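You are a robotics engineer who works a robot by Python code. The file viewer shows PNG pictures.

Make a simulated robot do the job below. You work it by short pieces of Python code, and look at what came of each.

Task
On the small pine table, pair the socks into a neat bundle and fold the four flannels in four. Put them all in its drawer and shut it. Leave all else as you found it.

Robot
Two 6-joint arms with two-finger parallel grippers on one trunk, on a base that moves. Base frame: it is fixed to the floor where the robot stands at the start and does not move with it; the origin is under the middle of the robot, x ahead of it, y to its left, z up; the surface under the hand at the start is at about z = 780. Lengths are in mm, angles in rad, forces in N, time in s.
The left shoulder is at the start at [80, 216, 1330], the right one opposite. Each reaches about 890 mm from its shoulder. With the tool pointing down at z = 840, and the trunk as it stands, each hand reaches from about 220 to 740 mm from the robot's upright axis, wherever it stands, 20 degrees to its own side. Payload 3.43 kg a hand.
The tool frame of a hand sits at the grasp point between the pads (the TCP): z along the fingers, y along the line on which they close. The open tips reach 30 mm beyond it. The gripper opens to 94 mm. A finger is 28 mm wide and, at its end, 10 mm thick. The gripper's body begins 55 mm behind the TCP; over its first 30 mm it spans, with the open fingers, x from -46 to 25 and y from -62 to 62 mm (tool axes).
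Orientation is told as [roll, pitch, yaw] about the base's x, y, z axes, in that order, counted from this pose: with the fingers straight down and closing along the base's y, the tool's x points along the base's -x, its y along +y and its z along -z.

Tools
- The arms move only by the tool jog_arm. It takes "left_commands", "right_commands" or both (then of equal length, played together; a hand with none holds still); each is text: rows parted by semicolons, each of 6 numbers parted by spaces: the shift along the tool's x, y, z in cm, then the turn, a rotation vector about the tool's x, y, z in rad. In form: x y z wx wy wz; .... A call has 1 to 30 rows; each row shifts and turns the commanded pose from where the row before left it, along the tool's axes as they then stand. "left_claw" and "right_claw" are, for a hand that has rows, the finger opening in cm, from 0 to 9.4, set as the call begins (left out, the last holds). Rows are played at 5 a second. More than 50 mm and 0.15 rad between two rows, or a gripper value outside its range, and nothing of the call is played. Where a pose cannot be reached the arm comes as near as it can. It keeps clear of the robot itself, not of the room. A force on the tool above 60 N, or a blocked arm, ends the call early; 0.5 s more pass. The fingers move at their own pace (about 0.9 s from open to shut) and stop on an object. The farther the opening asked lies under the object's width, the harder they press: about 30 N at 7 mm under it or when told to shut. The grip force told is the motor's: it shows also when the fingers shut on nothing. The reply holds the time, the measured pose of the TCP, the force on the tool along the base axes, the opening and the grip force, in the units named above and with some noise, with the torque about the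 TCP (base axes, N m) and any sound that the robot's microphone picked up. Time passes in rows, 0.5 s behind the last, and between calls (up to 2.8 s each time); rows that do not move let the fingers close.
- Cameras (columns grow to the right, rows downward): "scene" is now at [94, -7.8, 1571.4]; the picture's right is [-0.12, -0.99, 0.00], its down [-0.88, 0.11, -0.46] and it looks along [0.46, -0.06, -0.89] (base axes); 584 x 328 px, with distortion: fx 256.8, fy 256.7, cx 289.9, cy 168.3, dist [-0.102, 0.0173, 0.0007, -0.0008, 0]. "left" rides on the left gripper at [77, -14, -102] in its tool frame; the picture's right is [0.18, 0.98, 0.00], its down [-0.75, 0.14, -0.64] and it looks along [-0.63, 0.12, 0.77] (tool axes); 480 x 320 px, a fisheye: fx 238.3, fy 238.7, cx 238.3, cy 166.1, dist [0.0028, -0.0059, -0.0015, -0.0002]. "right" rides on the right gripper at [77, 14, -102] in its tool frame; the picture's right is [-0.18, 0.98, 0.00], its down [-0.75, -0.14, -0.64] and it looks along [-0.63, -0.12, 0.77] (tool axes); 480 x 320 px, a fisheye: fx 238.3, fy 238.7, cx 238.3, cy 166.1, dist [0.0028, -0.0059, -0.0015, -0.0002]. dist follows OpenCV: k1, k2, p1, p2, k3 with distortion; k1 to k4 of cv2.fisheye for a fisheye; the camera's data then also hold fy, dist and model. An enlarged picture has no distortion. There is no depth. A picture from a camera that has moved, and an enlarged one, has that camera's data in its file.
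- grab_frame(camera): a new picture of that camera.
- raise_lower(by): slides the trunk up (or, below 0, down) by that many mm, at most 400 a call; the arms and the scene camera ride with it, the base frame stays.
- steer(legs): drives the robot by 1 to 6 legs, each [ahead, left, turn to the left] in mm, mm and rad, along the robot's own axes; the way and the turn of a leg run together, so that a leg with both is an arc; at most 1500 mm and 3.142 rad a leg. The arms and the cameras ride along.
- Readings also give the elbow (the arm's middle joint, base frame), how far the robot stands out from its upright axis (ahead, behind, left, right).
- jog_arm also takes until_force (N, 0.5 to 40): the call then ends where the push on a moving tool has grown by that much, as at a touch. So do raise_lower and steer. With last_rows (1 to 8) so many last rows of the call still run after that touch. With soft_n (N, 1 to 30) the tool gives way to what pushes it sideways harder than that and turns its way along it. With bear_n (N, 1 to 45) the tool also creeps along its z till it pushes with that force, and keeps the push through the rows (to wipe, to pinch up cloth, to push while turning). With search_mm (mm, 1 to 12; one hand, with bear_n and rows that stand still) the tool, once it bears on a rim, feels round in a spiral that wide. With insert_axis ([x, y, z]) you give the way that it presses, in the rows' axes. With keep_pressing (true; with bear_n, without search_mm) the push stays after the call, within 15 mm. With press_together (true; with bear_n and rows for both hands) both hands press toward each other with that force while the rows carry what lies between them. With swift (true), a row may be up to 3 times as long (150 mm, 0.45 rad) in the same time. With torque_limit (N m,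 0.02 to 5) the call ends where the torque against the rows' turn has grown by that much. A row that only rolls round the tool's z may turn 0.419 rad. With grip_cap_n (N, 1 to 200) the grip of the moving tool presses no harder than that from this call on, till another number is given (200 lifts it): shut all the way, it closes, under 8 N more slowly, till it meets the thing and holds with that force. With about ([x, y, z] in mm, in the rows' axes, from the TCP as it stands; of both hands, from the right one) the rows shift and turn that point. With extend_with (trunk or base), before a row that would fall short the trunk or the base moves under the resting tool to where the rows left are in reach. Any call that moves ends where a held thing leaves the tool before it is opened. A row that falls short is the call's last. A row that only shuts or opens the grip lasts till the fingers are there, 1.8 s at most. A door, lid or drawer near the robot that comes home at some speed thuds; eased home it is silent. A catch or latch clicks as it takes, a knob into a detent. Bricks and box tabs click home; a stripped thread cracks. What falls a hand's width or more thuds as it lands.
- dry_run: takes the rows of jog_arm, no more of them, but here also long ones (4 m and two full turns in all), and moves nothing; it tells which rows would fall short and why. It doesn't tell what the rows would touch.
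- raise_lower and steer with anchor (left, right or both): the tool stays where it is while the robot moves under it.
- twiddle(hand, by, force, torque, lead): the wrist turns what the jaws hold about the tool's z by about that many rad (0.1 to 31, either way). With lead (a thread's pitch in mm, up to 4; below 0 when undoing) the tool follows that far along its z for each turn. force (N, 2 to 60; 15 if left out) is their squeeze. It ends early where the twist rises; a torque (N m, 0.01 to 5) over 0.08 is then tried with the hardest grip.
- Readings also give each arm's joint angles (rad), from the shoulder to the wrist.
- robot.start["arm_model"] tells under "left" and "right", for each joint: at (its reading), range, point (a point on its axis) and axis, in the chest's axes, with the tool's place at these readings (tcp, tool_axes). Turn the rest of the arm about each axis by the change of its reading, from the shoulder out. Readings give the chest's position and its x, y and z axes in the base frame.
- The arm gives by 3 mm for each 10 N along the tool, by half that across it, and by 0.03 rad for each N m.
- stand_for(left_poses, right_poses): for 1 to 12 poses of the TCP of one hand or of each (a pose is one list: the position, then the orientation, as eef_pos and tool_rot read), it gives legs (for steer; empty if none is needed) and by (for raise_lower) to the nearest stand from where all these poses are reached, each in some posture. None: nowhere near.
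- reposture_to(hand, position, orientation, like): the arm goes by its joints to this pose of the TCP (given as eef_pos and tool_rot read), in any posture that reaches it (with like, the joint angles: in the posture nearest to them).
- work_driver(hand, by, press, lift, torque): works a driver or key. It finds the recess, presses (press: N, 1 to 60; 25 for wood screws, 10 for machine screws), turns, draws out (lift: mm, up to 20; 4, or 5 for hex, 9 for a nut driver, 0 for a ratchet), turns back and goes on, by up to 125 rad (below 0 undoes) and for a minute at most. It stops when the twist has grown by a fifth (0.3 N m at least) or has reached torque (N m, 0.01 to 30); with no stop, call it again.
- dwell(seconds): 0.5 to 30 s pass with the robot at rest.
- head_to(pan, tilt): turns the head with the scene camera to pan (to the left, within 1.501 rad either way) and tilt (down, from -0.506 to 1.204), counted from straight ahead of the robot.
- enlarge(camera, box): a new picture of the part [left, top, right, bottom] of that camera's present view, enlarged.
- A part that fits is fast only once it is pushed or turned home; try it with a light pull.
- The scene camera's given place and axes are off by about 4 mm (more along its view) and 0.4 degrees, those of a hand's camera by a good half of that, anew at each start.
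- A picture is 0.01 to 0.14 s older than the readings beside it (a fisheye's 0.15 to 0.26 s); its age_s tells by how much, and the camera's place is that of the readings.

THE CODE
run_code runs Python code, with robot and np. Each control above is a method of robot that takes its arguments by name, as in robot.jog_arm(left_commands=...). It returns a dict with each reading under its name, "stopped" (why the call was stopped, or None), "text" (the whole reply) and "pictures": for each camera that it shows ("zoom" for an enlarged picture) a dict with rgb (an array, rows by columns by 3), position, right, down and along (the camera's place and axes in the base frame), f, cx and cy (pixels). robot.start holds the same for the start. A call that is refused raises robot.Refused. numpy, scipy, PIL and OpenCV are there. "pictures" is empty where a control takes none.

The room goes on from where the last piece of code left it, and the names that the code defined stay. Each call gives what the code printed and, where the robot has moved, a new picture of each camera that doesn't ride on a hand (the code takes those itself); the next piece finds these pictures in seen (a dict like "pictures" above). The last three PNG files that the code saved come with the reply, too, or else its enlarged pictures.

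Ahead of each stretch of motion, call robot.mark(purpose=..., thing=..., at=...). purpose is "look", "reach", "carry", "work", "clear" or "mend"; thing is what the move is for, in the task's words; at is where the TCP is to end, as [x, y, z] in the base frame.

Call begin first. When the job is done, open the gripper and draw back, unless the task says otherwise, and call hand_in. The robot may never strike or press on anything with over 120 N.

Request:
begin()

```text
The code runs in /workdir/runs/start0.
t: 0.0
left_eef_pos: [445.1, 118.5, 840.8]
left_tool_rot: [-0.002, -0.002, 0.002]
left_force: [0.0, 0.0, 0.0]
left_ft_torque: [0.0, 0.0, 0.0]
left_opening: 94.0
left_gripper_force: 0.0
left_joint angles: [-0.26, 0.082, 0.0, 1.84, 0.002, -1.92, 0.262]
left_elbow: [144.0, 199.0, 972.0]
right_eef_pos: [514.8, -263.2, 888.4]
right_tool_rot: [0.0, -0.004, 0.0]
right_force: [0.0, 0.0, 0.0]
right_ft_torque: [0.0, 0.0, 0.0]
right_opening: 94.0
right_gripper_force: 0.0
right_joint angles: [0.11, 0.274, 0.0, 1.738, 0.0, -2.011, -0.11]
right_elbow: [213.0, -230.0, 991.0]
trunk travel left (down, up): [-661.0, 179.0]
robot x, y, heading: [-0.9, -2.7, 0.002]
stands out: [560.0, 330.0, 300.0, 320.0]
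chest position: [0.3, 0.0, 1329.9]
chest axes: [[1.0, 0.0, -0.0002], [0.0, 1.0, 0.0], [0.0002, 0.0, 1.0]]
head pan, tilt: [-0.12, 1.094]
at 0 s; pictures: scene
```

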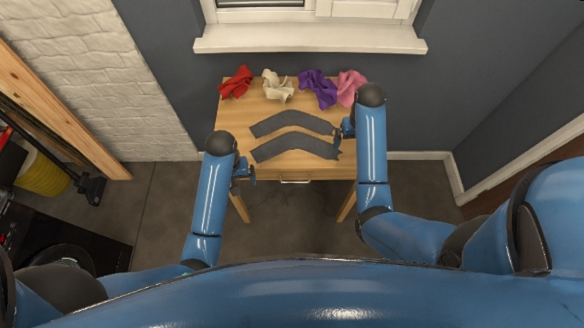

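```python
import numpy as np, cv2, json
from PIL import Image
print(robot.start.keys())
print({k:v for k,v in robot.start['pictures']['scene'].items() if k!='rgb'})
r=robot.enlarge(camera='scene',box=[200,50,400,200])
print(r['text'])
z=r['pictures']['zoom']; print({k:v for k,v in z.items() if k!='rgb'}, z['rgb'].shape)
Image.fromarray(z['rgb']).save('z0.png')
for c in ['left','right']:
    r=robot.grab_frame(camera=c)
    p=r['pictures'][c]; print({k:v for k,v in p.items() if k!='rgb'})
    Image.fromarray(p['rgb']).resize((960,640),Image.LANCZOS).save(c+'.png')
print(json.dumps(robot.start['arm_model'],default=str))
```

```text
dict_keys(['stopped', 'text', 't', 'left_eef_pos', 'left_tool_rot', 'left_force', 'left_ft_torque', 'left_opening', 'left_gripper_force', 'left_joint angles', 'left_elbow', 'right_eef_pos', 'right_tool_rot', 'right_force', 'right_ft_torque', 'right_opening', 'right_gripper_force', 'right_joint angles', 'right_elbow', 'trunk travel left (down, up)', 'robot x, y, heading', 'stands out', 'chest position', 'chest axes', 'head pan, tilt', 'pictures', 'arm_model'])
{'position': array([  94. ,   -7.8, 1571.4]), 'right': array([-0.1204, -0.9927,  0.    ]), 'down': array([-0.8822,  0.107 , -0.4585]), 'along': array([ 0.4551, -0.0552, -0.8887]), 'f': 256.8, 'cx': 289.9, 'cy': 168.3, 'fy': 256.7, 'dist': array([-0.102 ,  0.0173,  0.0007, -0.0008,  0.    ]), 'model': 'radial', 'age_s': 0.087}
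2.10 times; it has an f, cx and cy of its own
{'position': array([  94. ,   -7.8, 1571.4]), 'right': array([-0.1204, -0.9927,  0.    ]), 'down': array([-0.8822,  0.107 , -0.4585]), 'along': array([ 0.4551, -0.0552, -0.8887]), 'f': 538.9, 'cx': 268.9, 'cy': 259.4, 'age_s': 0.087} (327, 584, 3)
{'position': array([367.9, 104.3, 942.9]), 'right': array([-0.1867,  0.9824, -0.0027]), 'down': array([0.7534, 0.1449, 0.6414]), 'along': array([ 0.6305,  0.1177, -0.7672]), 'f': 238.3, 'cx': 238.3, 'cy': 166.1, 'fy': 238.7, 'dist': array([ 0.0028, -0.0059, -0.0015, -0.0002]), 'model': 'fisheye', 'age_s': 0.233}
{'position': array([ 438.2, -249.4,  991.2]), 'right': array([ 0.1826,  0.9832, -0.0012]), 'down': array([ 0.7529, -0.1391,  0.6432]), 'along': array([ 0.6323, -0.1184, -0.7656]), 'f': 238.3, 'cx': 238.3, 'cy': 166.1, 'fy': 238.7, 'dist': array([ 0.0028, -0.0059, -0.0015, -0.0002]), 'model': 'fisheye', 'age_s': 0.179}
{"left": {"at": [-0.2597, 0.08151, 0.0, 1.83975, 0.00087, -1.91969, 0.2618], "range": [[-1.8675, 1.8675], [-1.15192, 2.16421], [0.0, 0.0], [0.03491, 2.56563], [-2.86234, 2.86234], [-2.00713, 2.00713], [-3.00197, 3.00197]], "point": [[79.7, 215.7, 102.1], [79.7, 215.7, 0.2], [88.3, 213.4, -108.1], [143.9, 198.6, -358.0], [248.5, 170.8, -357.9], [444.5, 118.8, -283.7], [444.6, 118.7, -353.7]], "axis": [[-0.0002, 0.0, 1.0], [-0.2568, -0.9665, 0.0], [0.0, 0.0, 0.0], [-0.2568, -0.9665, 0.0], [-0.9077, 0.2412, -0.3434], [-0.2571, -0.9664, 0.0008], [-0.0014, 0.0012, 1.0]], "slides": [false, false, false, false, false, false, false], "tcp": [444.8, 118.5, -488.7], "tool_axes": [[-1.0, -0.0018, -0.0014], [-0.0018, 1.0, -0.0012], [0.0014, -0.0012, -1.0]]}, "right": {"at": [0.10908, 0.27419, 0.0, 1.73905, 0.00035, -2.01044, -0.10961], "range": [[-1.8675, 1.8675], [-1.15192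, 2.16421], [0.0, 0.0], [0.03491, 2.56563], [-2.86234, 2.86234], [-2.00713, 2.00713], [-3.00197, 3.00197]], "point": [[79.7, -215.6, 102.1], [79.7, -215.6, 0.2], [109.0, -218.8, -104.4], [212.8, -230.2, -338.6], [319.8, -241.9, -328.5], [513.8, -263.1, -236.0], [514.0, -263.2, -306.0]], "axis": [[0.0002, 0.0, -1.0], [-0.1089, -0.9941, 0.0], [0.0, 0.0, 0.0], [-0.1089, -0.9941, 0.0], [0.8982, -0.0984, 0.4284], [-0.1088, -0.9941, -0.0003], [0.0031, 0.0, -1.0]], "slides": [false, false, false, false, false, false, false], "tcp": [514.4, -263.2, -441.0], "tool_axes": [[-1.0, -0.0006, -0.0031], [-0.0006, 1.0, 0.0], [0.0031, 0.0, -1.0]]}}
at 0 s; pictures: z0.png, left.png, right.png
```

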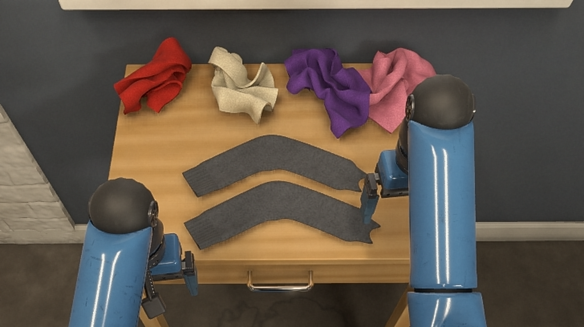

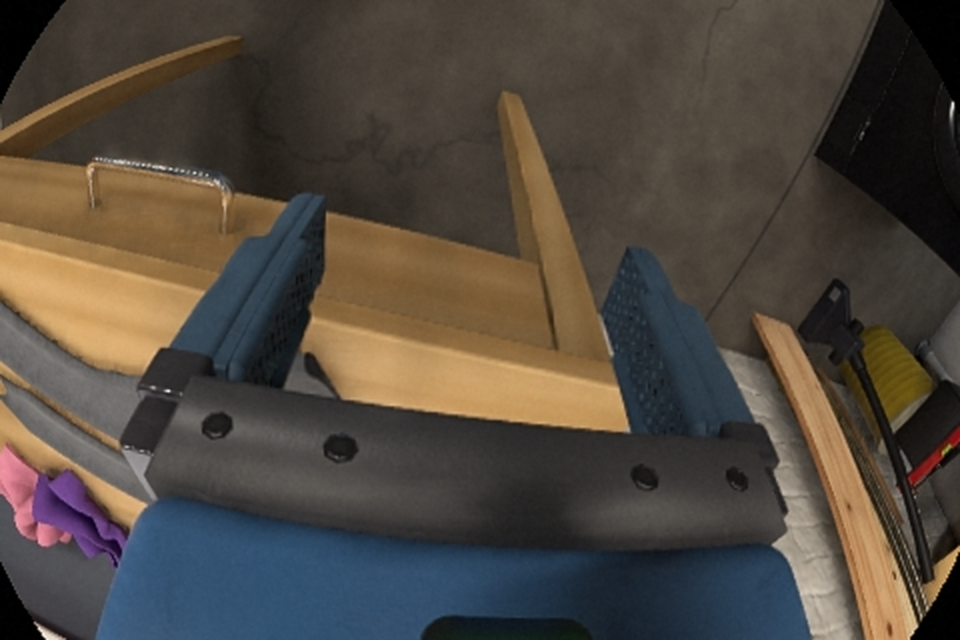

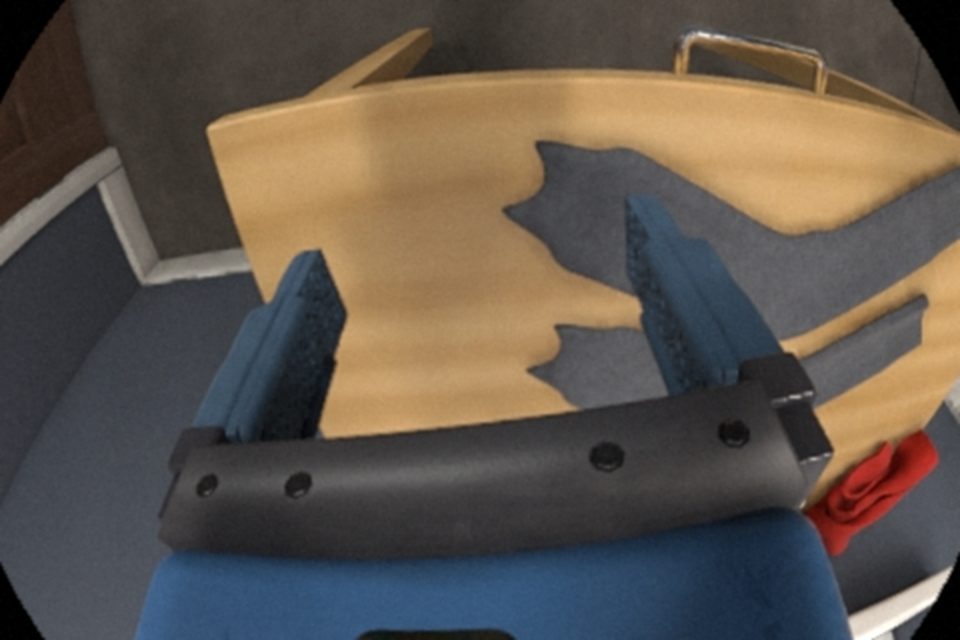

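```python
from scipy.spatial.transform import Rotation as Rot
def cam_dir(p,u,v):
    uv=np.array([[[u,v]]],float)
    fy=p.get('fy',p['f'])
    K=np.array([[p['f'],0,p['cx']],[0,fy,p['cy']],[0,0,1]])
    if p.get('model')=='fisheye':
        xd=(u-p['cx'])/p['f']; yd=(v-p['cy'])/fy
        td=np.hypot(xd,yd); k=p['dist']; t=td
        for _ in range(20):
            t=td/(1+k[0]*t**2+k[1]*t**4+k[2]*t**6+k[3]*t**8)
        s=np.sin(t)/max(td,1e-9); d=np.array([xd*s,yd*s,np.cos(t)])
    elif p.get('model')=='radial':
        x,y=cv2.undistortPoints(uv,K,np.array(p['dist']))[0,0]; d=np.array([x,y,1])
    else:
        d=np.array([(u-p['cx'])/p['f'],(v-p['cy'])/fy,1])
    w=d[0]*np.array(p['right'])+d[1]*np.array(p['down'])+d[2]*np.array(p['along'])
    return w/np.linalg.norm(w)
def px2w(p,u,v,z=780):
    d=cam_dir(p,u,v); o=np.array(p['position'],float)
    return o+d*(z-o[2])/d[2]
def w2px(p,P):
    P=np.asarray(P,float); q=P-np.array(p['position'])
    X=q@np.array(p['right']);Y=q@np.array(p['down']);Z=q@np.array(p['along'])
    fy=p.get('fy',p['f'])
    if p.get('model')=='fisheye':
        r=np.hypot(X,Y); t=np.arctan2(r,Z); k=p['dist']
        td=t*(1+k[0]*t**2+k[1]*t**4+k[2]*t**6+k[3]*t**8); s=td/np.maximum(r,1e-9)
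        x=X*s;y=Y*s
    else:
        x=X/Z;y=Y/Z
        if p.get('model')=='radial':
            k1,k2,p1,p2,k3=p['dist']; r2=x*x+y*y; m=1+k1*r2+k2*r2*r2+k3*r2**3
            x,y=x*m+2*p1*x*y+p2*(r2+2*x*x), y*m+p1*(r2+2*y*y)+2*p2*x*y
    return np.stack([x*p['f']+p['cx'],y*fy+p['cy']],-1)
def tri(obs):
    A=np.zeros((3,3));b=np.zeros(3)
    for p,u,v in obs:
        d=cam_dir(p,u,v);M=np.eye(3)-np.outer(d,d);A+=M;b+=M@np.array(p['position'])
    P=np.linalg.solve(A,b)
    return P,[np.linalg.norm(np.cross(P-np.array(p['position']),cam_dir(p,u,v))).round(1) for p,u,v in obs]
def topdown(p,xr=(400,900),yr=(-420,280),z=780,s=1.5,grid=50,name=None):
    H=int((xr[1]-xr[0])*s);W=int((yr[1]-yr[0])*s)
    X=xr[1]-np.arange(H)/s; Y=yr[1]-np.arange(W)/s
    YY,XX=np.meshgrid(Y,X)
    uv=w2px(p,np.stack([XX,YY,np.full_like(XX,z)],-1)).astype(np.float32)
    im=cv2.remap(np.ascontiguousarray(p['rgb']),uv[...,0],uv[...,1],cv2.INTER_CUBIC)
    if grid:
        o=im.copy()
        for x in range(int(np.ceil(xr[0]/grid))*grid,int(xr[1])+1,grid):
            r=int((xr[1]-x)*s); cv2.line(o,(0,r),(W,r),(0,255,255),1)
        for y in range(int(np.ceil(yr[0]/grid))*grid,int(yr[1])+1,grid):
            c=int((yr[1]-y)*s); cv2.line(o,(c,0),(c,H),(0,255,255),1)
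        im=cv2.addWeighted(im,0.75,o,0.25,0)
        for x in range(int(np.ceil(xr[0]/grid))*grid,int(xr[1])+1,grid):
            r=int((xr[1]-x)*s); cv2.putText(im,str(x),(2,r-2),0,0.4,(255,255,255),1)
        for y in range(int(np.ceil(yr[0]/grid))*grid,int(yr[1])+1,grid):
            c=int((yr[1]-y)*s); cv2.putText(im,str(y),(c+2,H-4),0,0.4,(255,255,255),1)
    if name: Image.fromarray(im).save(name)
    return im
def zoom(box,cam='scene',name=None,k=2):
    p=robot.enlarge(camera=cam,box=list(box))['pictures']['zoom']
    if name:
        im=Image.fromarray(p['rgb']); im.resize((int(im.width*k),int(im.height*k)),Image.LANCZOS).save(name)
    return p
z0=z
topdown(z0,name='td.png')
za=zoom([212,58,312,114],name='za.png')
zb=zoom([285,58,385,114],name='zb.png')
```

```text
at 0 s; pictures: td.png, za.png, zb.png
```

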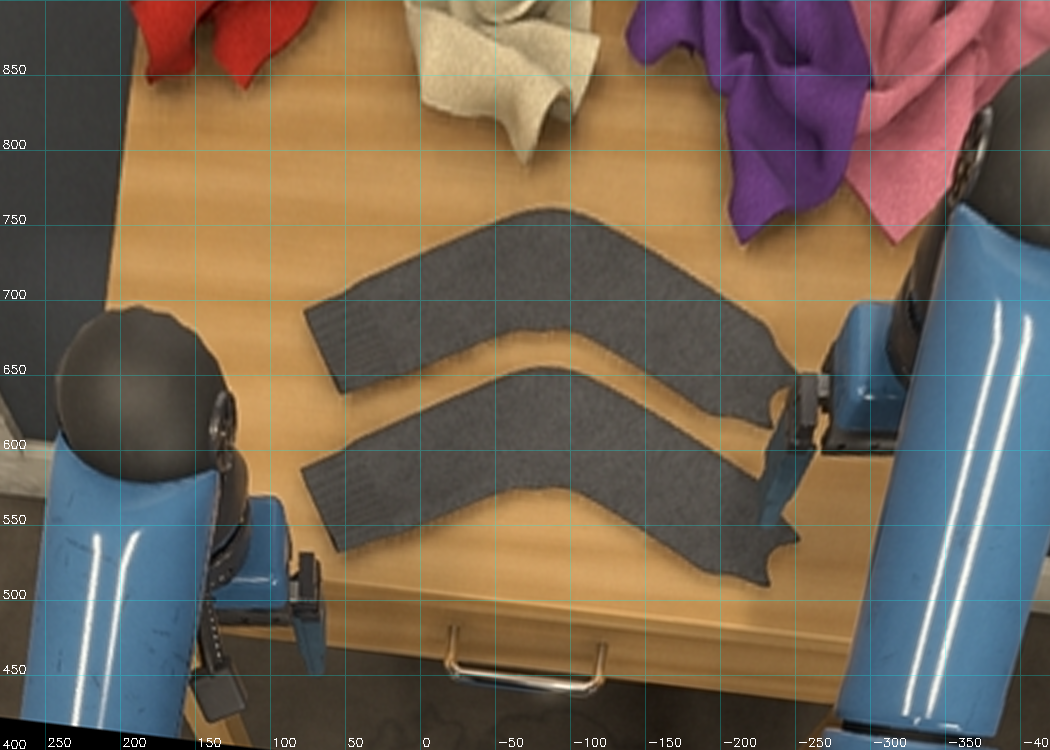

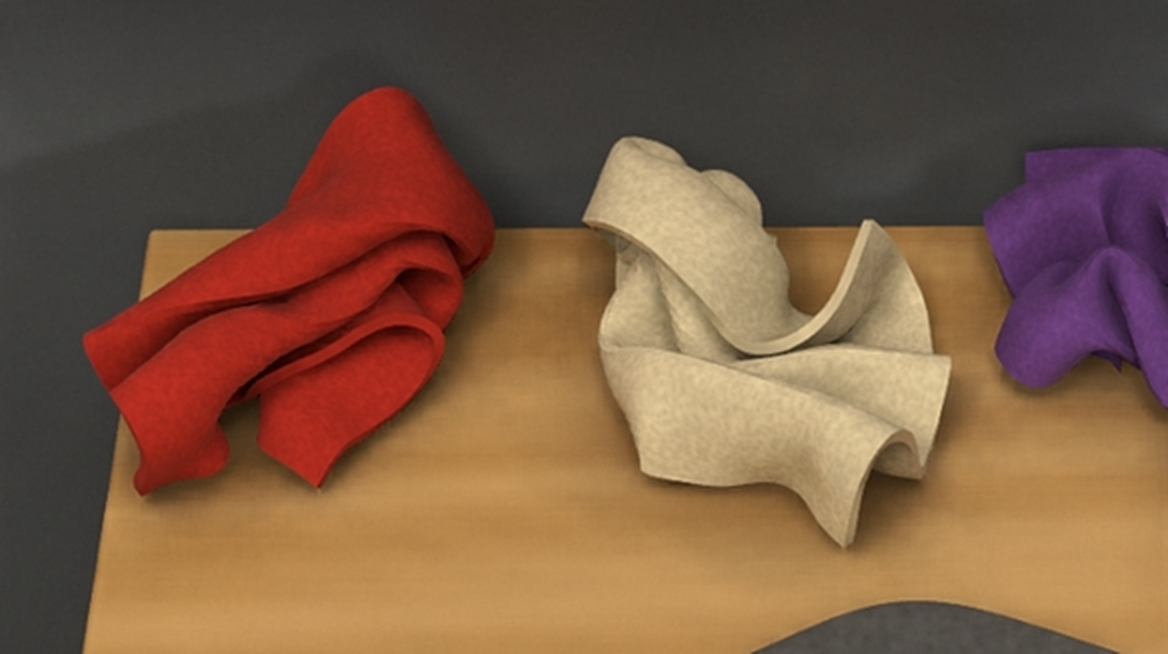

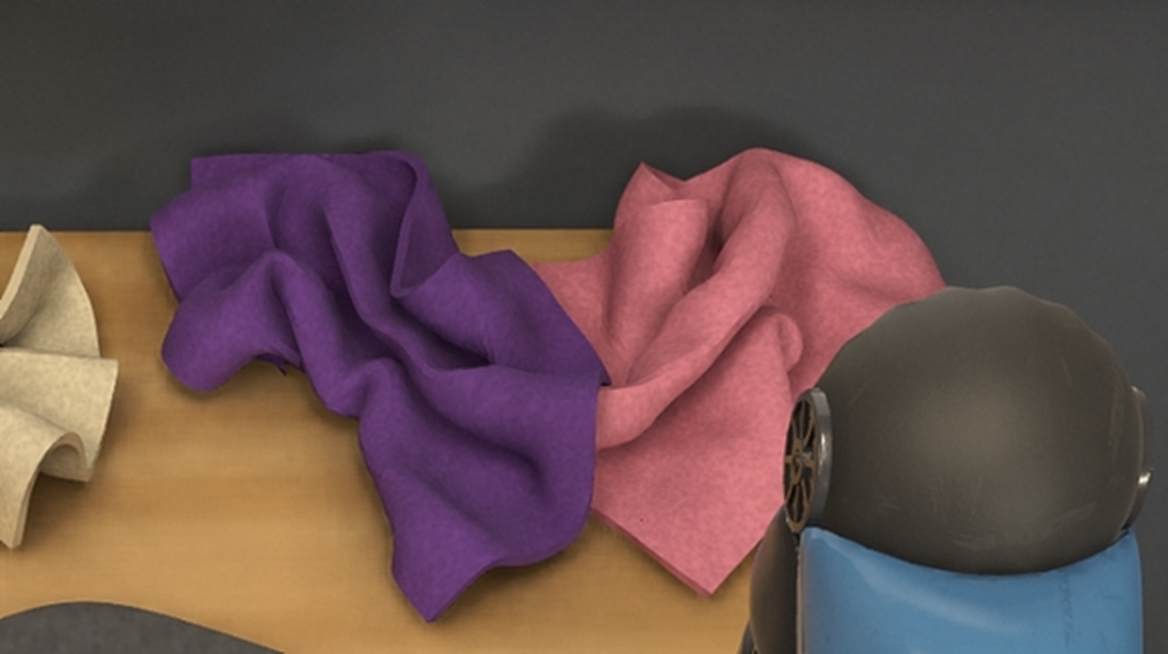

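```python
pl=robot.grab_frame(camera='left')['pictures']['left']; pr=robot.grab_frame(camera='right')['pictures']['right']
zc=zoom([240,140,360,208],name='zc.png')
topdown(z0,xr=(380,1100),yr=(-520,300),s=1.3,name='td.png')
zl=zoom([0,30,240,190],cam='left',name='zl.png')
```

```text
at 0 s; pictures: zc.png, td.png, zl.png
```

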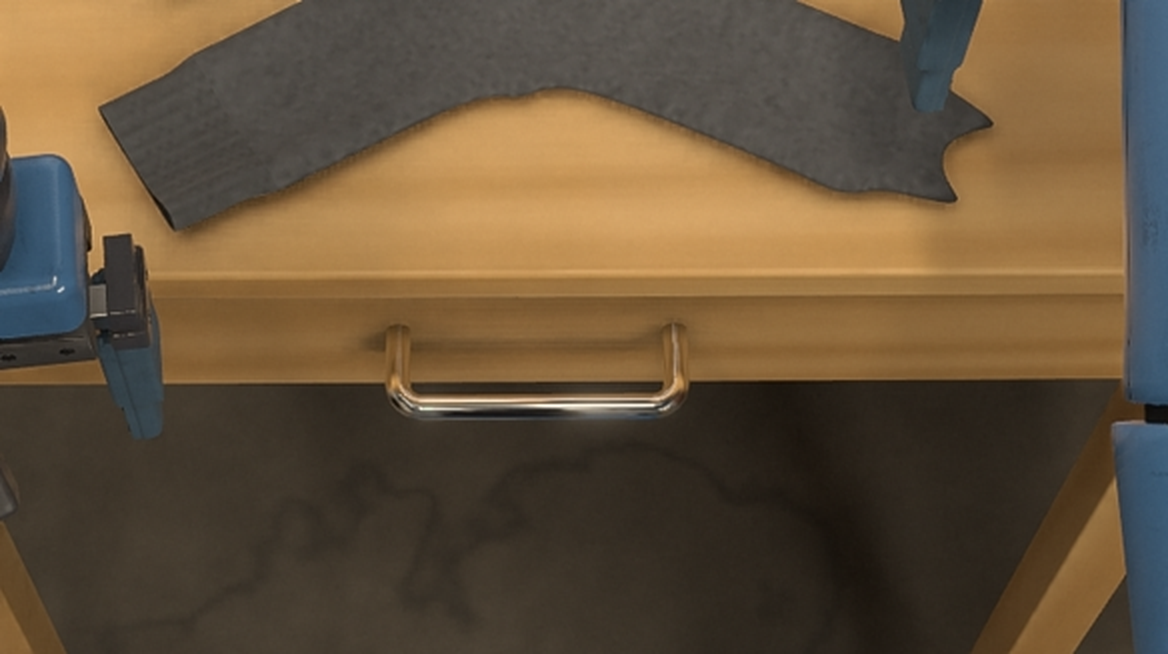

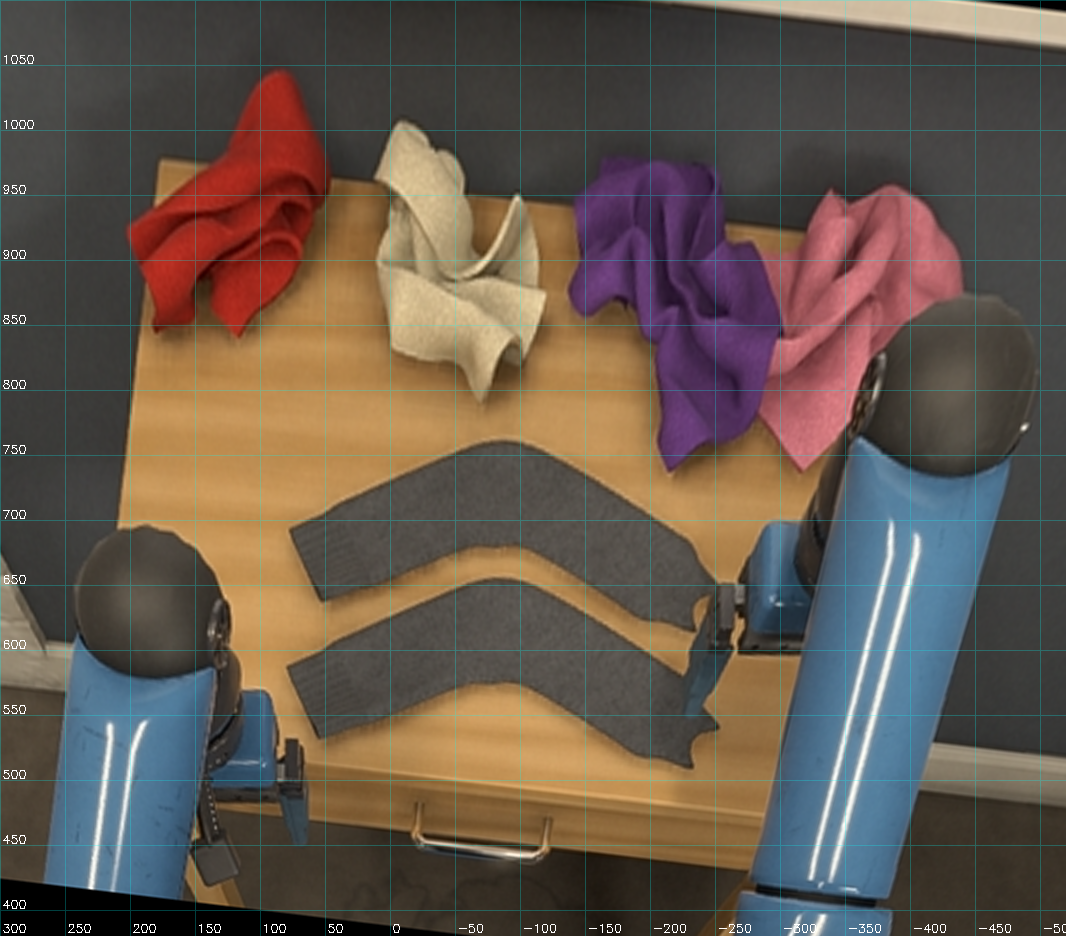

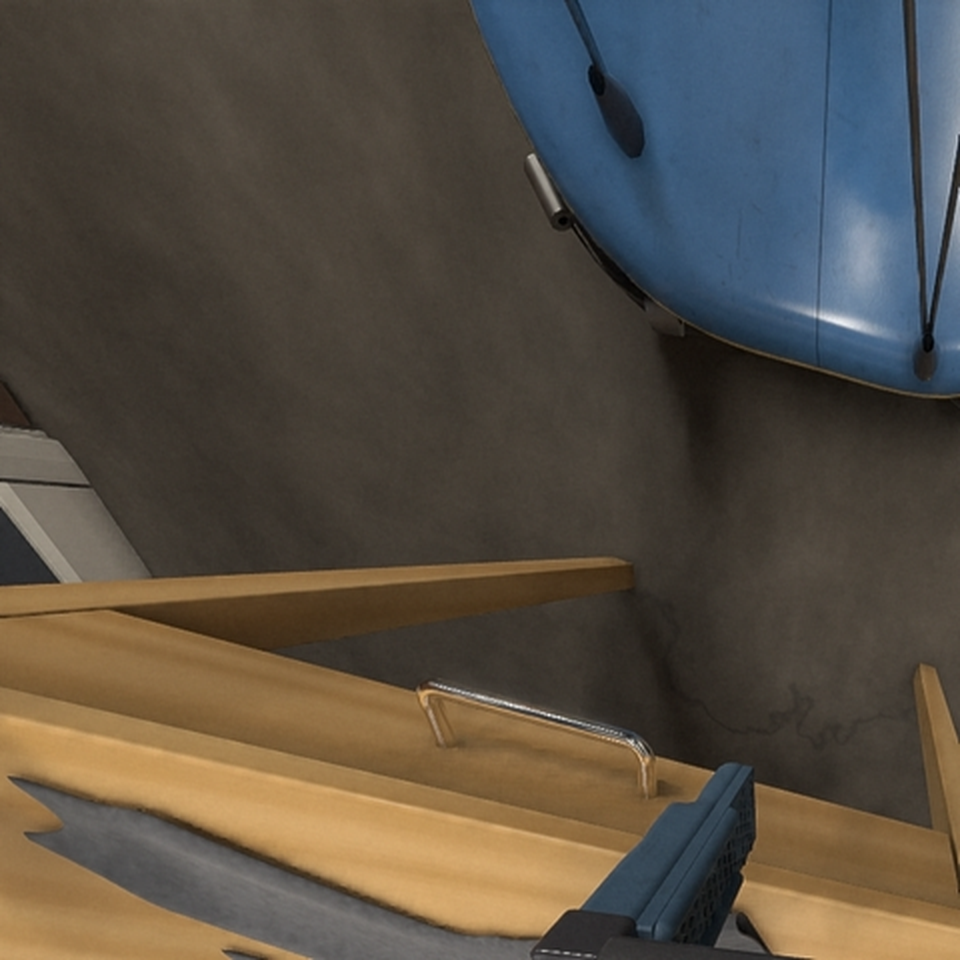

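```python
print(tri([(zc,992/2,122/2),(pr,505/2,210/2),(zl,24/2,833/2)]))
print(tri([(zc,956/2,202/2),(pr,537/2,142/2),(zl,10/2,777/2)]))
print('hbaseL',tri([(zc,398/2,329/2),(zl,648/2,792/2)]))
print('hbaseR',tri([(zc,675/2,327/2),(zl,445/2,742/2)]))
print('hcornerL',tri([(zc,402/2,402/2),(zl,642/2,746/2),(pr,818/2,58/2)]))
print('hcornerR',tri([(zc,673/2,400/2),(zl,427/2,690/2),(pr,686/2,39/2)]))
print('FR corner',px2w(pr,208/2,130/2))
print('FL corner',px2w(pl,612/2,386/2))
print('BL',px2w(za,150/2,230/2), 'back',px2w(zb,600/2,229/2))
print('front edge',px2w(zc,200/2,273/2),px2w(zc,1100/2,270/2))
print('left edge',px2w(za,85/2,650/2))
print('right edge',px2w(pr,262/2,295/2))
zd=zoom([180,0,440,100],name='zd.png')
ze=zoom([200,150,400,260],name='ze.png')
```

```text
(array([ 535.6492038 , -253.22978253,  786.29317942]), [np.float64(1.4), np.float64(1.1), np.float64(0.9)])
(array([ 505.67734657, -233.67334433,  783.78024483]), [np.float64(1.5), np.float64(1.2), np.float64(0.5)])
hbaseL (array([515.6215057 , -24.98240681, 702.78691762]), [np.float64(2.3), np.float64(2.3)])
hbaseR (array([ 502.96148588, -133.02845288,  704.81245306]), [np.float64(1.7), np.float64(1.7)])
hcornerL (array([484.52466478, -23.5987507 , 701.56751843]), [np.float64(2.4), np.float64(0.7), np.float64(1.8)])
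hcornerR (array([ 473.4070168 , -128.48446514,  704.01815727]), [np.float64(1.3), np.float64(1.1), np.float64(0.7)])
FR corner [ 461.96050525 -387.71713246  780.        ]
FL corner [523.75144912 203.58581361 780.        ]
BL [976.58252998 176.68627503 780.        ] back [ 919.96387836 -315.72876594  780.        ]
front edge [511.60976365  46.12088964 780.        ] [ 473.36913698 -279.38445028  780.        ]
left edge [773.61575145 199.38332839 780.        ]
right edge [ 562.18903163 -399.73041087  780.        ]
at 0 s; pictures: zd.png, ze.png
```

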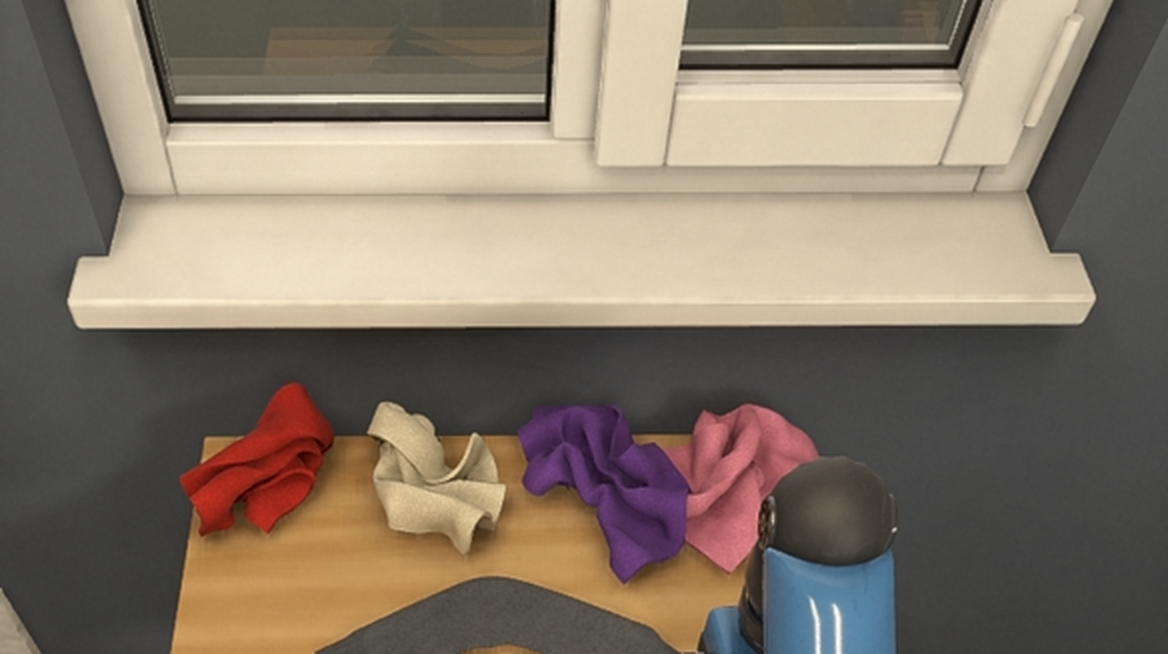

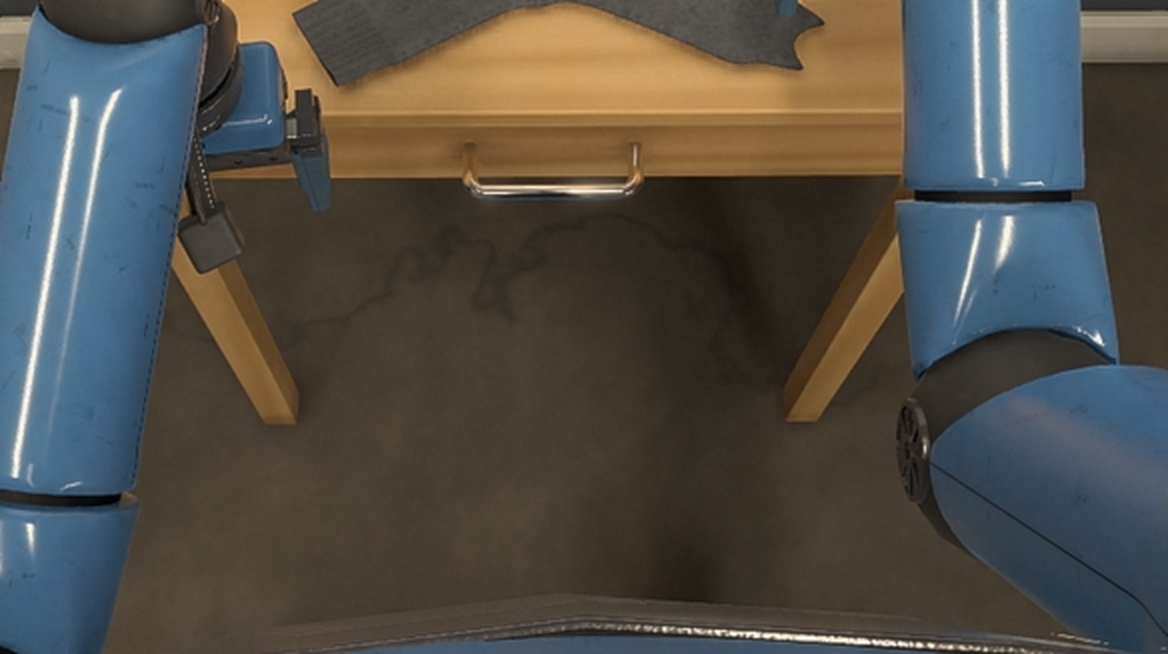

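```python
zl2=zoom([120,0,360,100],cam='left',name='zl2.png')
zr2=zoom([120,0,360,100],cam='right',name='zr2.png')
for (u,v) in [(530,160),(565,240),(680,330),(820,372),(950,395)]:
    print([px2w(zl,u/2,v/2,z=zz).round(0) for zz in (50,150,250)])
print('legs',px2w(ze,280/2,424/2,0),px2w(ze,800/2,421/2,0))
AM=robot.start['arm_model']
def fk(hand,q):
    m=AM[hand]; R=np.eye(3); t=np.zeros(3)
    pts=[]
    for i in range(7):
        ax=np.array(m['axis'][i],float); p=np.array(m['point'][i],float)
        pts.append(R@p+t)
        if np.linalg.norm(ax)<0.5: continue
        Ri=Rot.from_rotvec(ax/np.linalg.norm(ax)*(q[i]-m['at'][i])).as_matrix()
        t=R@(p-Ri@p)+t; R=R@Ri
    return R@np.array(m['tcp'])+t, R@np.array(m['tool_axes']).T, pts
print(fk('left',AM['left']['at'])[:2])
import inspect
print([a for a in dir(robot) if not a.startswith('_')])
```

```text
[array([ 117., -364.,   50.]), array([ 145., -312.,  150.]), array([ 173., -259.,  250.])]
[array([ 164., -341.,   50.]), array([ 187., -291.,  150.]), array([ 210., -241.,  250.])]
[array([ 208., -214.,   50.]), array([ 226., -178.,  150.]), array([ 244., -142.,  250.])]
[array([209., -30.,  50.]), array([227., -15., 150.]), array([245.,  -0., 250.])]
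[array([196., 150.,  50.]), array([215., 145., 150.]), array([234., 139., 250.])]
legs [549.14107267 203.68074481   0.        ] [ 483.96927477 -361.28070492    0.        ]
(array([ 444.8,  118.5, -488.7]), array([[-1.    , -0.0018,  0.0014],
       [-0.0018,  1.    , -0.0012],
       [-0.0014, -0.0012, -1.    ]]))
['Refused', 'start']
at 0 s; pictures: zl2.png, zr2.png
```

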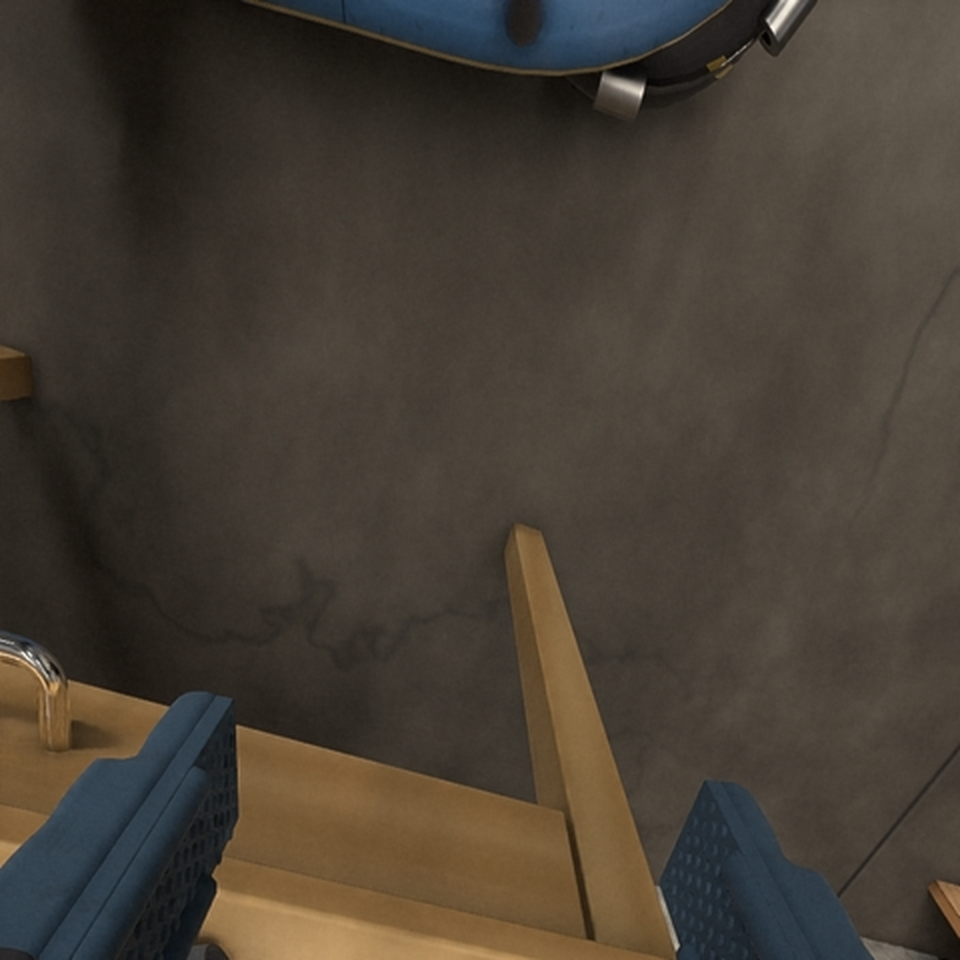

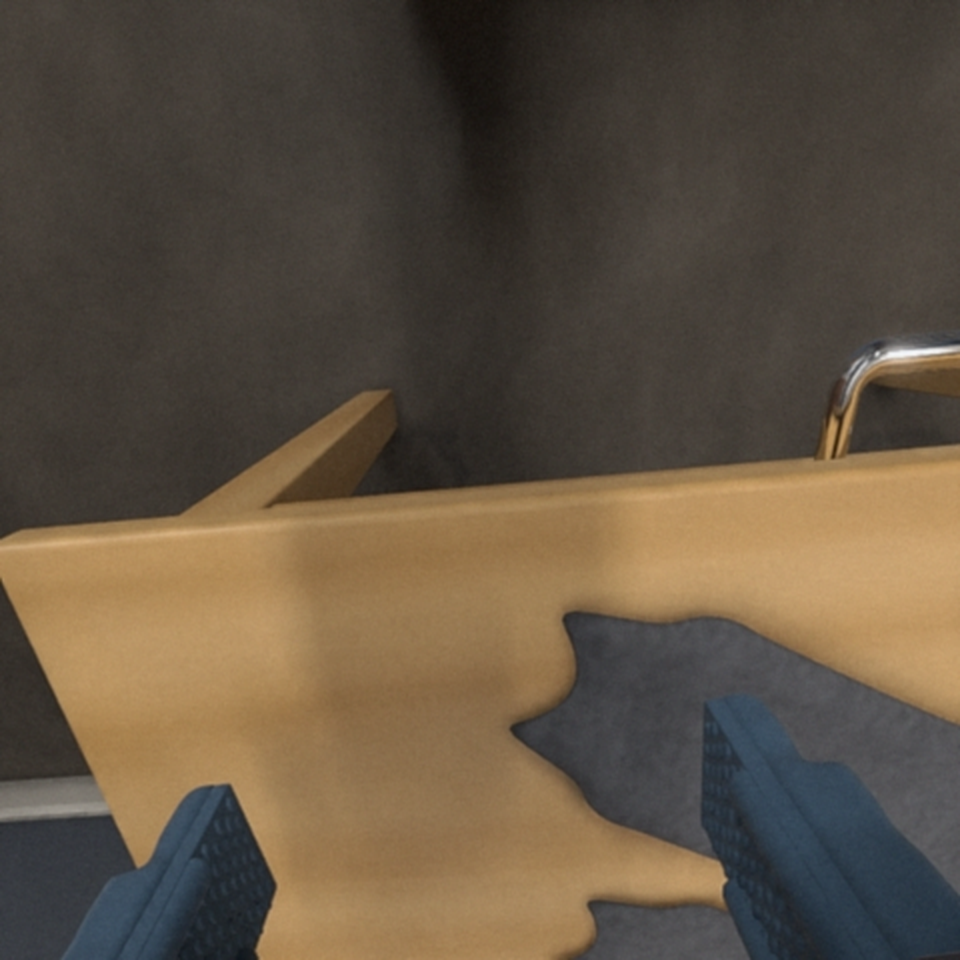

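```python
from scipy.optimize import least_squares
from scipy.interpolate import PchipInterpolator
from scipy.spatial.transform import Slerp
R0=np.diag([-1.,1,-1])
def rpy2R(rpy): return Rot.from_euler('xyz',rpy).as_matrix()@R0
def R2rpy(R): return Rot.from_matrix(R@R0.T).as_euler('xyz')
IDX=[0,1,3,4,5,6]
def ik(hand,P,R,q0=None):
    m=AM[hand]; q0=np.array(m['at'] if q0 is None else q0,float)
    lo=np.array([m['range'][i][0] for i in IDX]); hi=np.array([m['range'][i][1] for i in IDX])
    def f(x):
        q=np.zeros(7); q[IDX]=x; p,Rr,_=fk(hand,q)
        return np.r_[p-P,200*Rot.from_matrix(Rr@R.T).as_rotvec()]
    s=least_squares(f,np.clip(q0[IDX],lo+1e-4,hi-1e-4),bounds=(lo,hi))
    q=np.zeros(7); q[IDX]=s.x
    return q,np.linalg.norm(s.fun)
for chest in (1330,1250):
  for tilt in (0,0.5,1.0):
    print('chest',chest,'tilt',tilt)
    for zt in (810,900,1000,1100):
        ok=[x for x in range(250,950,25) if ik('left',np.array([x,100,zt-chest]),rpy2R([0,-tilt,0]))[1]<1]
        print('  z',zt,(min(ok),max(ok),len(ok)) if ok else None)
```

```text
chest 1330 tilt 0
  z 810 (250, 675, 18)
  z 900 (550, 700, 7)
  z 1000 (675, 725, 3)
  z 1100 (725, 750, 2)
chest 1330 tilt 0.5
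  z 810 (250, 750, 21)
  z 900 (250, 800, 23)
  z 1000 (375, 825, 19)
  z 1100 (625, 850, 10)
chest 1330 tilt 1.0
  z 810 (250, 775, 22)
  z 900 (250, 825, 24)
  z 1000 (350, 875, 22)
  z 1100 (475, 900, 18)
chest 1250 tilt 0
  z 810 (525, 700, 8)
  z 900 (650, 725, 4)
  z 1000 (725, 750, 2)
  z 1100 (750, 750, 1)
chest 1250 tilt 0.5
  z 810 (250, 800, 23)
  z 900 (350, 825, 20)
  z 1000 (600, 825, 10)
  z 1100 (700, 850, 7)
chest 1250 tilt 1.0
  z 810 (250, 825, 24)
  z 900 (275, 875, 25)
  z 1000 (450, 900, 19)
  z 1100 (500, 925, 18)
at 0 s; pictures: none, as the robot has not moved
```

```python
S={'last':robot.start}
def upd(r):
    S['last']=r; return r
def show(r=None):
    r=r or S['last']
    print('t',r['t'],'stopped',r['stopped'])
    for h in ('left','right'):
        print(' ',h,'uvz',np.round(toT(r[h+'_eef_pos']),1),'rot',np.round(rotT(h,r),3),'F',r[h+'_force'],'open',r[h+'_opening'],'gf',r[h+'_gripper_force'])
    print('  chest',r['chest position'],'base',r['robot x, y, heading'])
TF={'o':np.array([497.3,-80.,0]),'a':-0.117}
def RT(): return Rot.from_euler('z',TF['a']).as_matrix()
def T(u,v=None,z=None):
    p=np.array(u if v is None else [u,v,z],float); return TF['o']+p@RT().T
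def toT(P): return (np.array(P,float)-TF['o'])@RT()
def rotT(h,r=None):
    r=r or S['last']; return R2rpy(RT().T@rpy2R(r[h+'_tool_rot']))
robot.mark(purpose='reach',thing='socks',at=[597,66,841])
r=upd(robot.steer(legs=[[152,-26,-0.119]]))
print(r['text'])
r=upd(robot.head_to(pan=0,tilt=1.15))
show()
```

```text
t: 2.6
left_eef_pos: [608.7, 30.3, 840.6]
left_tool_rot: [-0.002, 0.0, -0.113]
left_force: [-0.7, 1.4, 1.8]
left_ft_torque: [-0.18, -0.13, 0.06]
left_opening: 94.0
left_gripper_force: 0.1
left_joint angles: [-0.26, 0.082, 0.0, 1.838, 0.002, -1.92, 0.262]
left_elbow: [319.0, 144.0, 972.0]
right_eef_pos: [634.0, -356.9, 888.3]
right_tool_rot: [0.0, -0.002, -0.115]
right_force: [-1.2, -1.6, 2.0]
right_ft_torque: [0.25, -0.1, -0.08]
right_opening: 94.0
right_gripper_force: 0.1
right_joint angles: [0.11, 0.274, 0.0, 1.738, 0.0, -2.011, -0.11]
right_elbow: [338.0, -289.0, 991.0]
trunk travel left (down, up): [-661.0, 179.0]
robot x, y, heading: [156.3, -35.2, -0.118]
stands out: [560.0, 360.0, 340.0, 350.0]
chest position: [153.0, -36.3, 1329.9]
chest axes: [[0.9934, -0.1148, -0.0002], [0.1148, 0.9934, 0.0001], [0.0002, -0.0001, 1.0]]
head pan, tilt: [-0.12, 1.094]
t 3.7 stopped None
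  left uvz [ 97.5 122.6 840.7] rot [-0.002  0.     0.004] F [-1.0, 2.0, 1.3] open 94.0 gf 0.1
  right uvz [ 168.2 -259.   888.3] rot [ 0.    -0.002  0.002] F [-1.9, -1.9, 2.3] open 94.0 gf 0.0
  chest [153.1, -36.3, 1329.9] base [156.2, -35.2, -0.118]
at 4 s; pictures: scene
```

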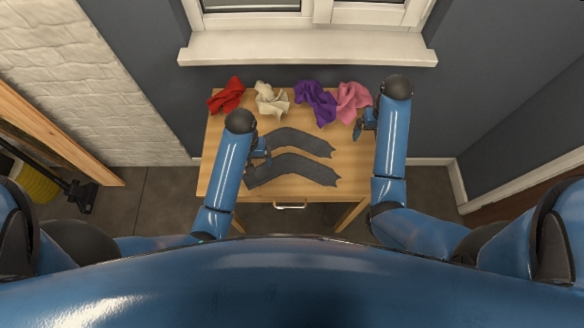

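```python
def tdT(p,ur=(-60,520),vr=(-350,350),z=782,s=1.6,grid=50,name=None):
    H=int((ur[1]-ur[0])*s);W=int((vr[1]-vr[0])*s)
    U=ur[1]-np.arange(H)/s; V=vr[1]-np.arange(W)/s
    VV,UU=np.meshgrid(V,U)
    uv=w2px(p,T(np.stack([UU,VV,np.full_like(UU,z)],-1))).astype(np.float32)
    im=cv2.remap(np.ascontiguousarray(p['rgb']),uv[...,0],uv[...,1],cv2.INTER_CUBIC)
    raw=im.copy()
    if grid:
        o=im.copy()
        us=range(int(np.ceil(ur[0]/grid))*grid,int(ur[1])+1,grid); vs=range(int(np.ceil(vr[0]/grid))*grid,int(vr[1])+1,grid)
        for x in us: r=int((ur[1]-x)*s); cv2.line(o,(0,r),(W,r),(0,255,255),1)
        for y in vs: c=int((vr[1]-y)*s); cv2.line(o,(c,0),(c,H),(0,255,255),1)
        im=cv2.addWeighted(im,0.72,o,0.28,0)
        for x in us: r=int((ur[1]-x)*s); cv2.putText(im,str(x),(2,r-2),0,0.45,(255,255,255),1)
        for y in vs: c=int((vr[1]-y)*s); cv2.putText(im,str(y),(c+2,H-4),0,0.45,(255,255,255),1)
    if name: Image.fromarray(im).save(name)
    return raw
def boxfor(pts,cam='scene',pad=4):
    p=robot.grab_frame(camera=cam)['pictures'][cam]
    uv=w2px(p,T(np.array(pts,float))); H,W=p['rgb'].shape[:2]
    b=[max(0,uv[:,0].min()-pad),max(0,uv[:,1].min()-pad),min(W,uv[:,0].max()+pad),min(H,uv[:,1].max()+pad)]
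    return [int(round(x)) for x in b]
def look(ur=(-40,500),vr=(-340,340),z=782,s=None,name='td.png',raw=None,grid=50):
    b=boxfor([[u,v,z] for u in ur for v in vr])
    p=zoom(b,name=raw)
    s=s or min(1100/(vr[1]-vr[0]),900/(ur[1]-ur[0]))
    tdT(p,ur,vr,z,s,grid=grid,name=name)
    return p
def P(p,u,v,z=782,k=2): return toT(px2w(p,u/k,v/k,z)).round(1)
def TRI(obs,k=2):
    X,e=tri([(p,u/k,v/k) for p,u,v in obs]); return toT(X).round(1),[float(x) for x in e]
p1=look()
za1=zoom([200,68,300,124],name='za1.png')
zd1=zoom([160,0,460,130],name='zd1.png')
```

```text
at 4 s; pictures: td.png, za1.png, zd1.png
```

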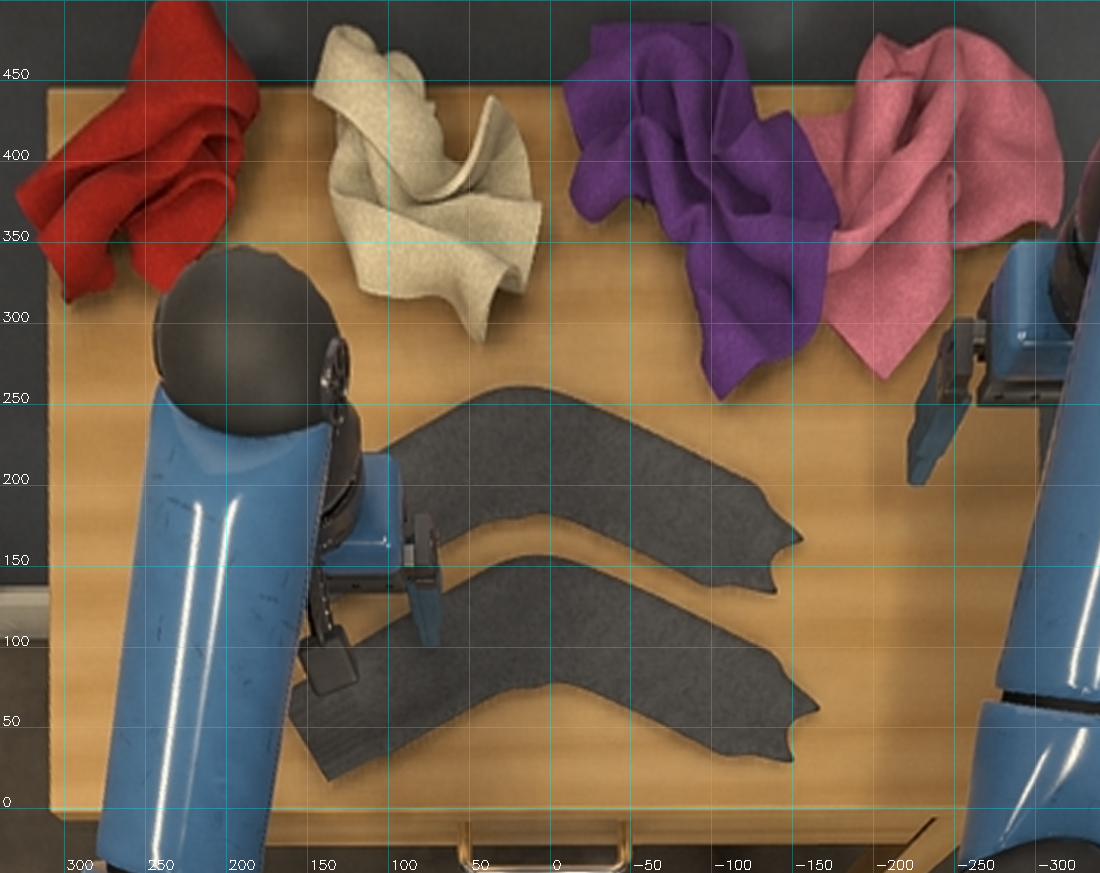

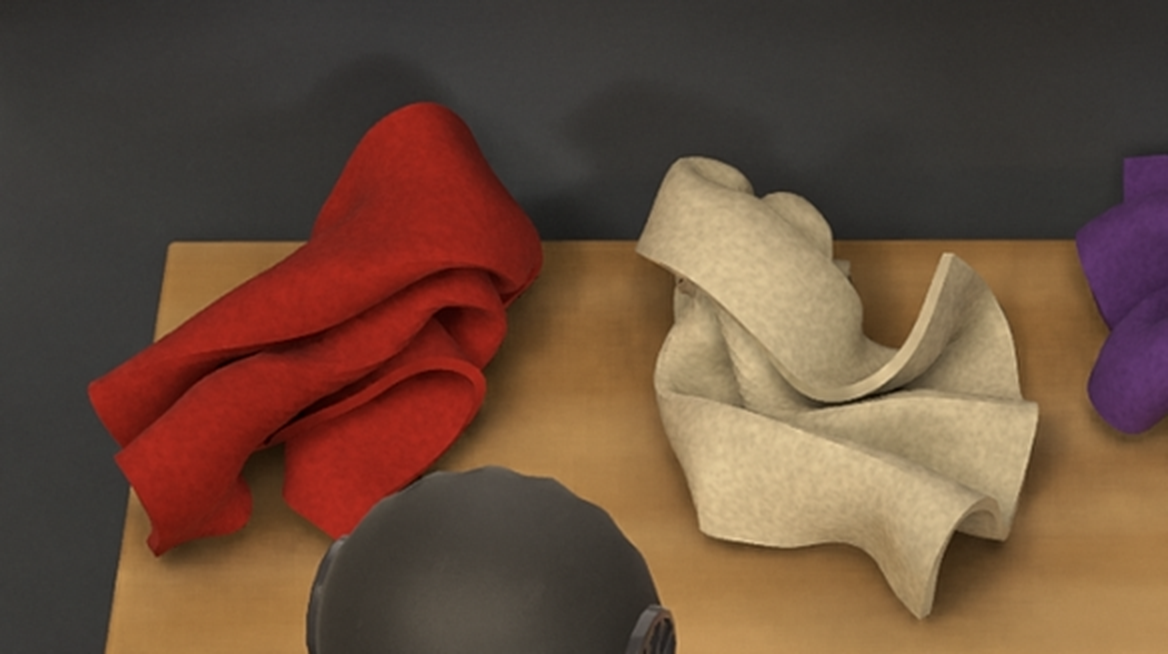

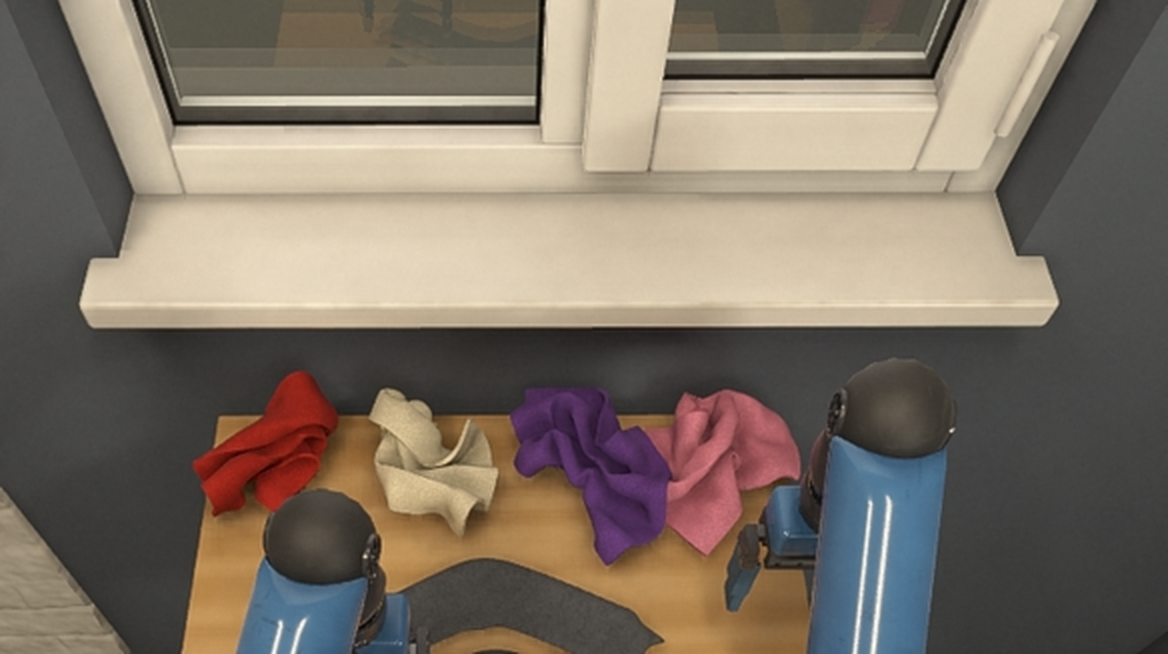

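```python
print('sill L',TRI([(zd,68,303),(zd1,80,305)]),'R',TRI([(zd,1096,297),(zd1,1058,303)]))
print('sill wall',TRI([(zd,108,256),(zd1,119,257)]))
print('BL',TRI([(za,150,230),(za1,170,242)]))
print('red top',TRI([(za,388,87),(za1,427,102)]))
print('cream c1',TRI([(za,845,547),(za1,923,618)]),'c2',TRI([(za,868,220),(za1,947,254)]),'c3',TRI([(za,642,475),(za1,702,535)]),'c4',TRI([(za,585,218),(za1,638,248)]), TRI([(za,950,358),(za1,1038,405)]))
tdT(z0,(0,300),(-220,220),783,2.4,grid=25,name='td.png')
pl=robot.grab_frame(camera='left')['pictures']['left']; pr=robot.grab_frame(camera='right')['pictures']['right']
Image.fromarray(pl['rgb']).resize((960,640),Image.LANCZOS).save('l.png')
Image.fromarray(pr['rgb']).resize((960,640),Image.LANCZOS).save('r.png')
```

```text
sill L (array([426.1, 388.6, 949.2]), [0.2, 0.2]) R (array([ 427.4, -510.6,  951.2]), [0.7, 0.7])
sill wall (array([482.8, 360.9, 953.8]), [0.1, 0.1])
BL (array([449.5, 312. , 776.8]), [0.1, 0.1])
red top (array([453.5, 209.8, 839.6]), [0.7, 0.7])
cream c1 (array([291.3,  42.9, 775.8]), [0.1, 0.1]) c2 (array([400.5,  34.6, 826. ]), [0.3, 0.3]) c3 (array([320.4, 116.9, 781.5]), [0.0, 0.0]) c4 (array([407.8, 138.1, 820.6]), [0.2, 0.2]) (array([361.8,   4.7, 797. ]), [0.1, 0.1])
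at 4 s; pictures: td.png, l.png, r.png
```

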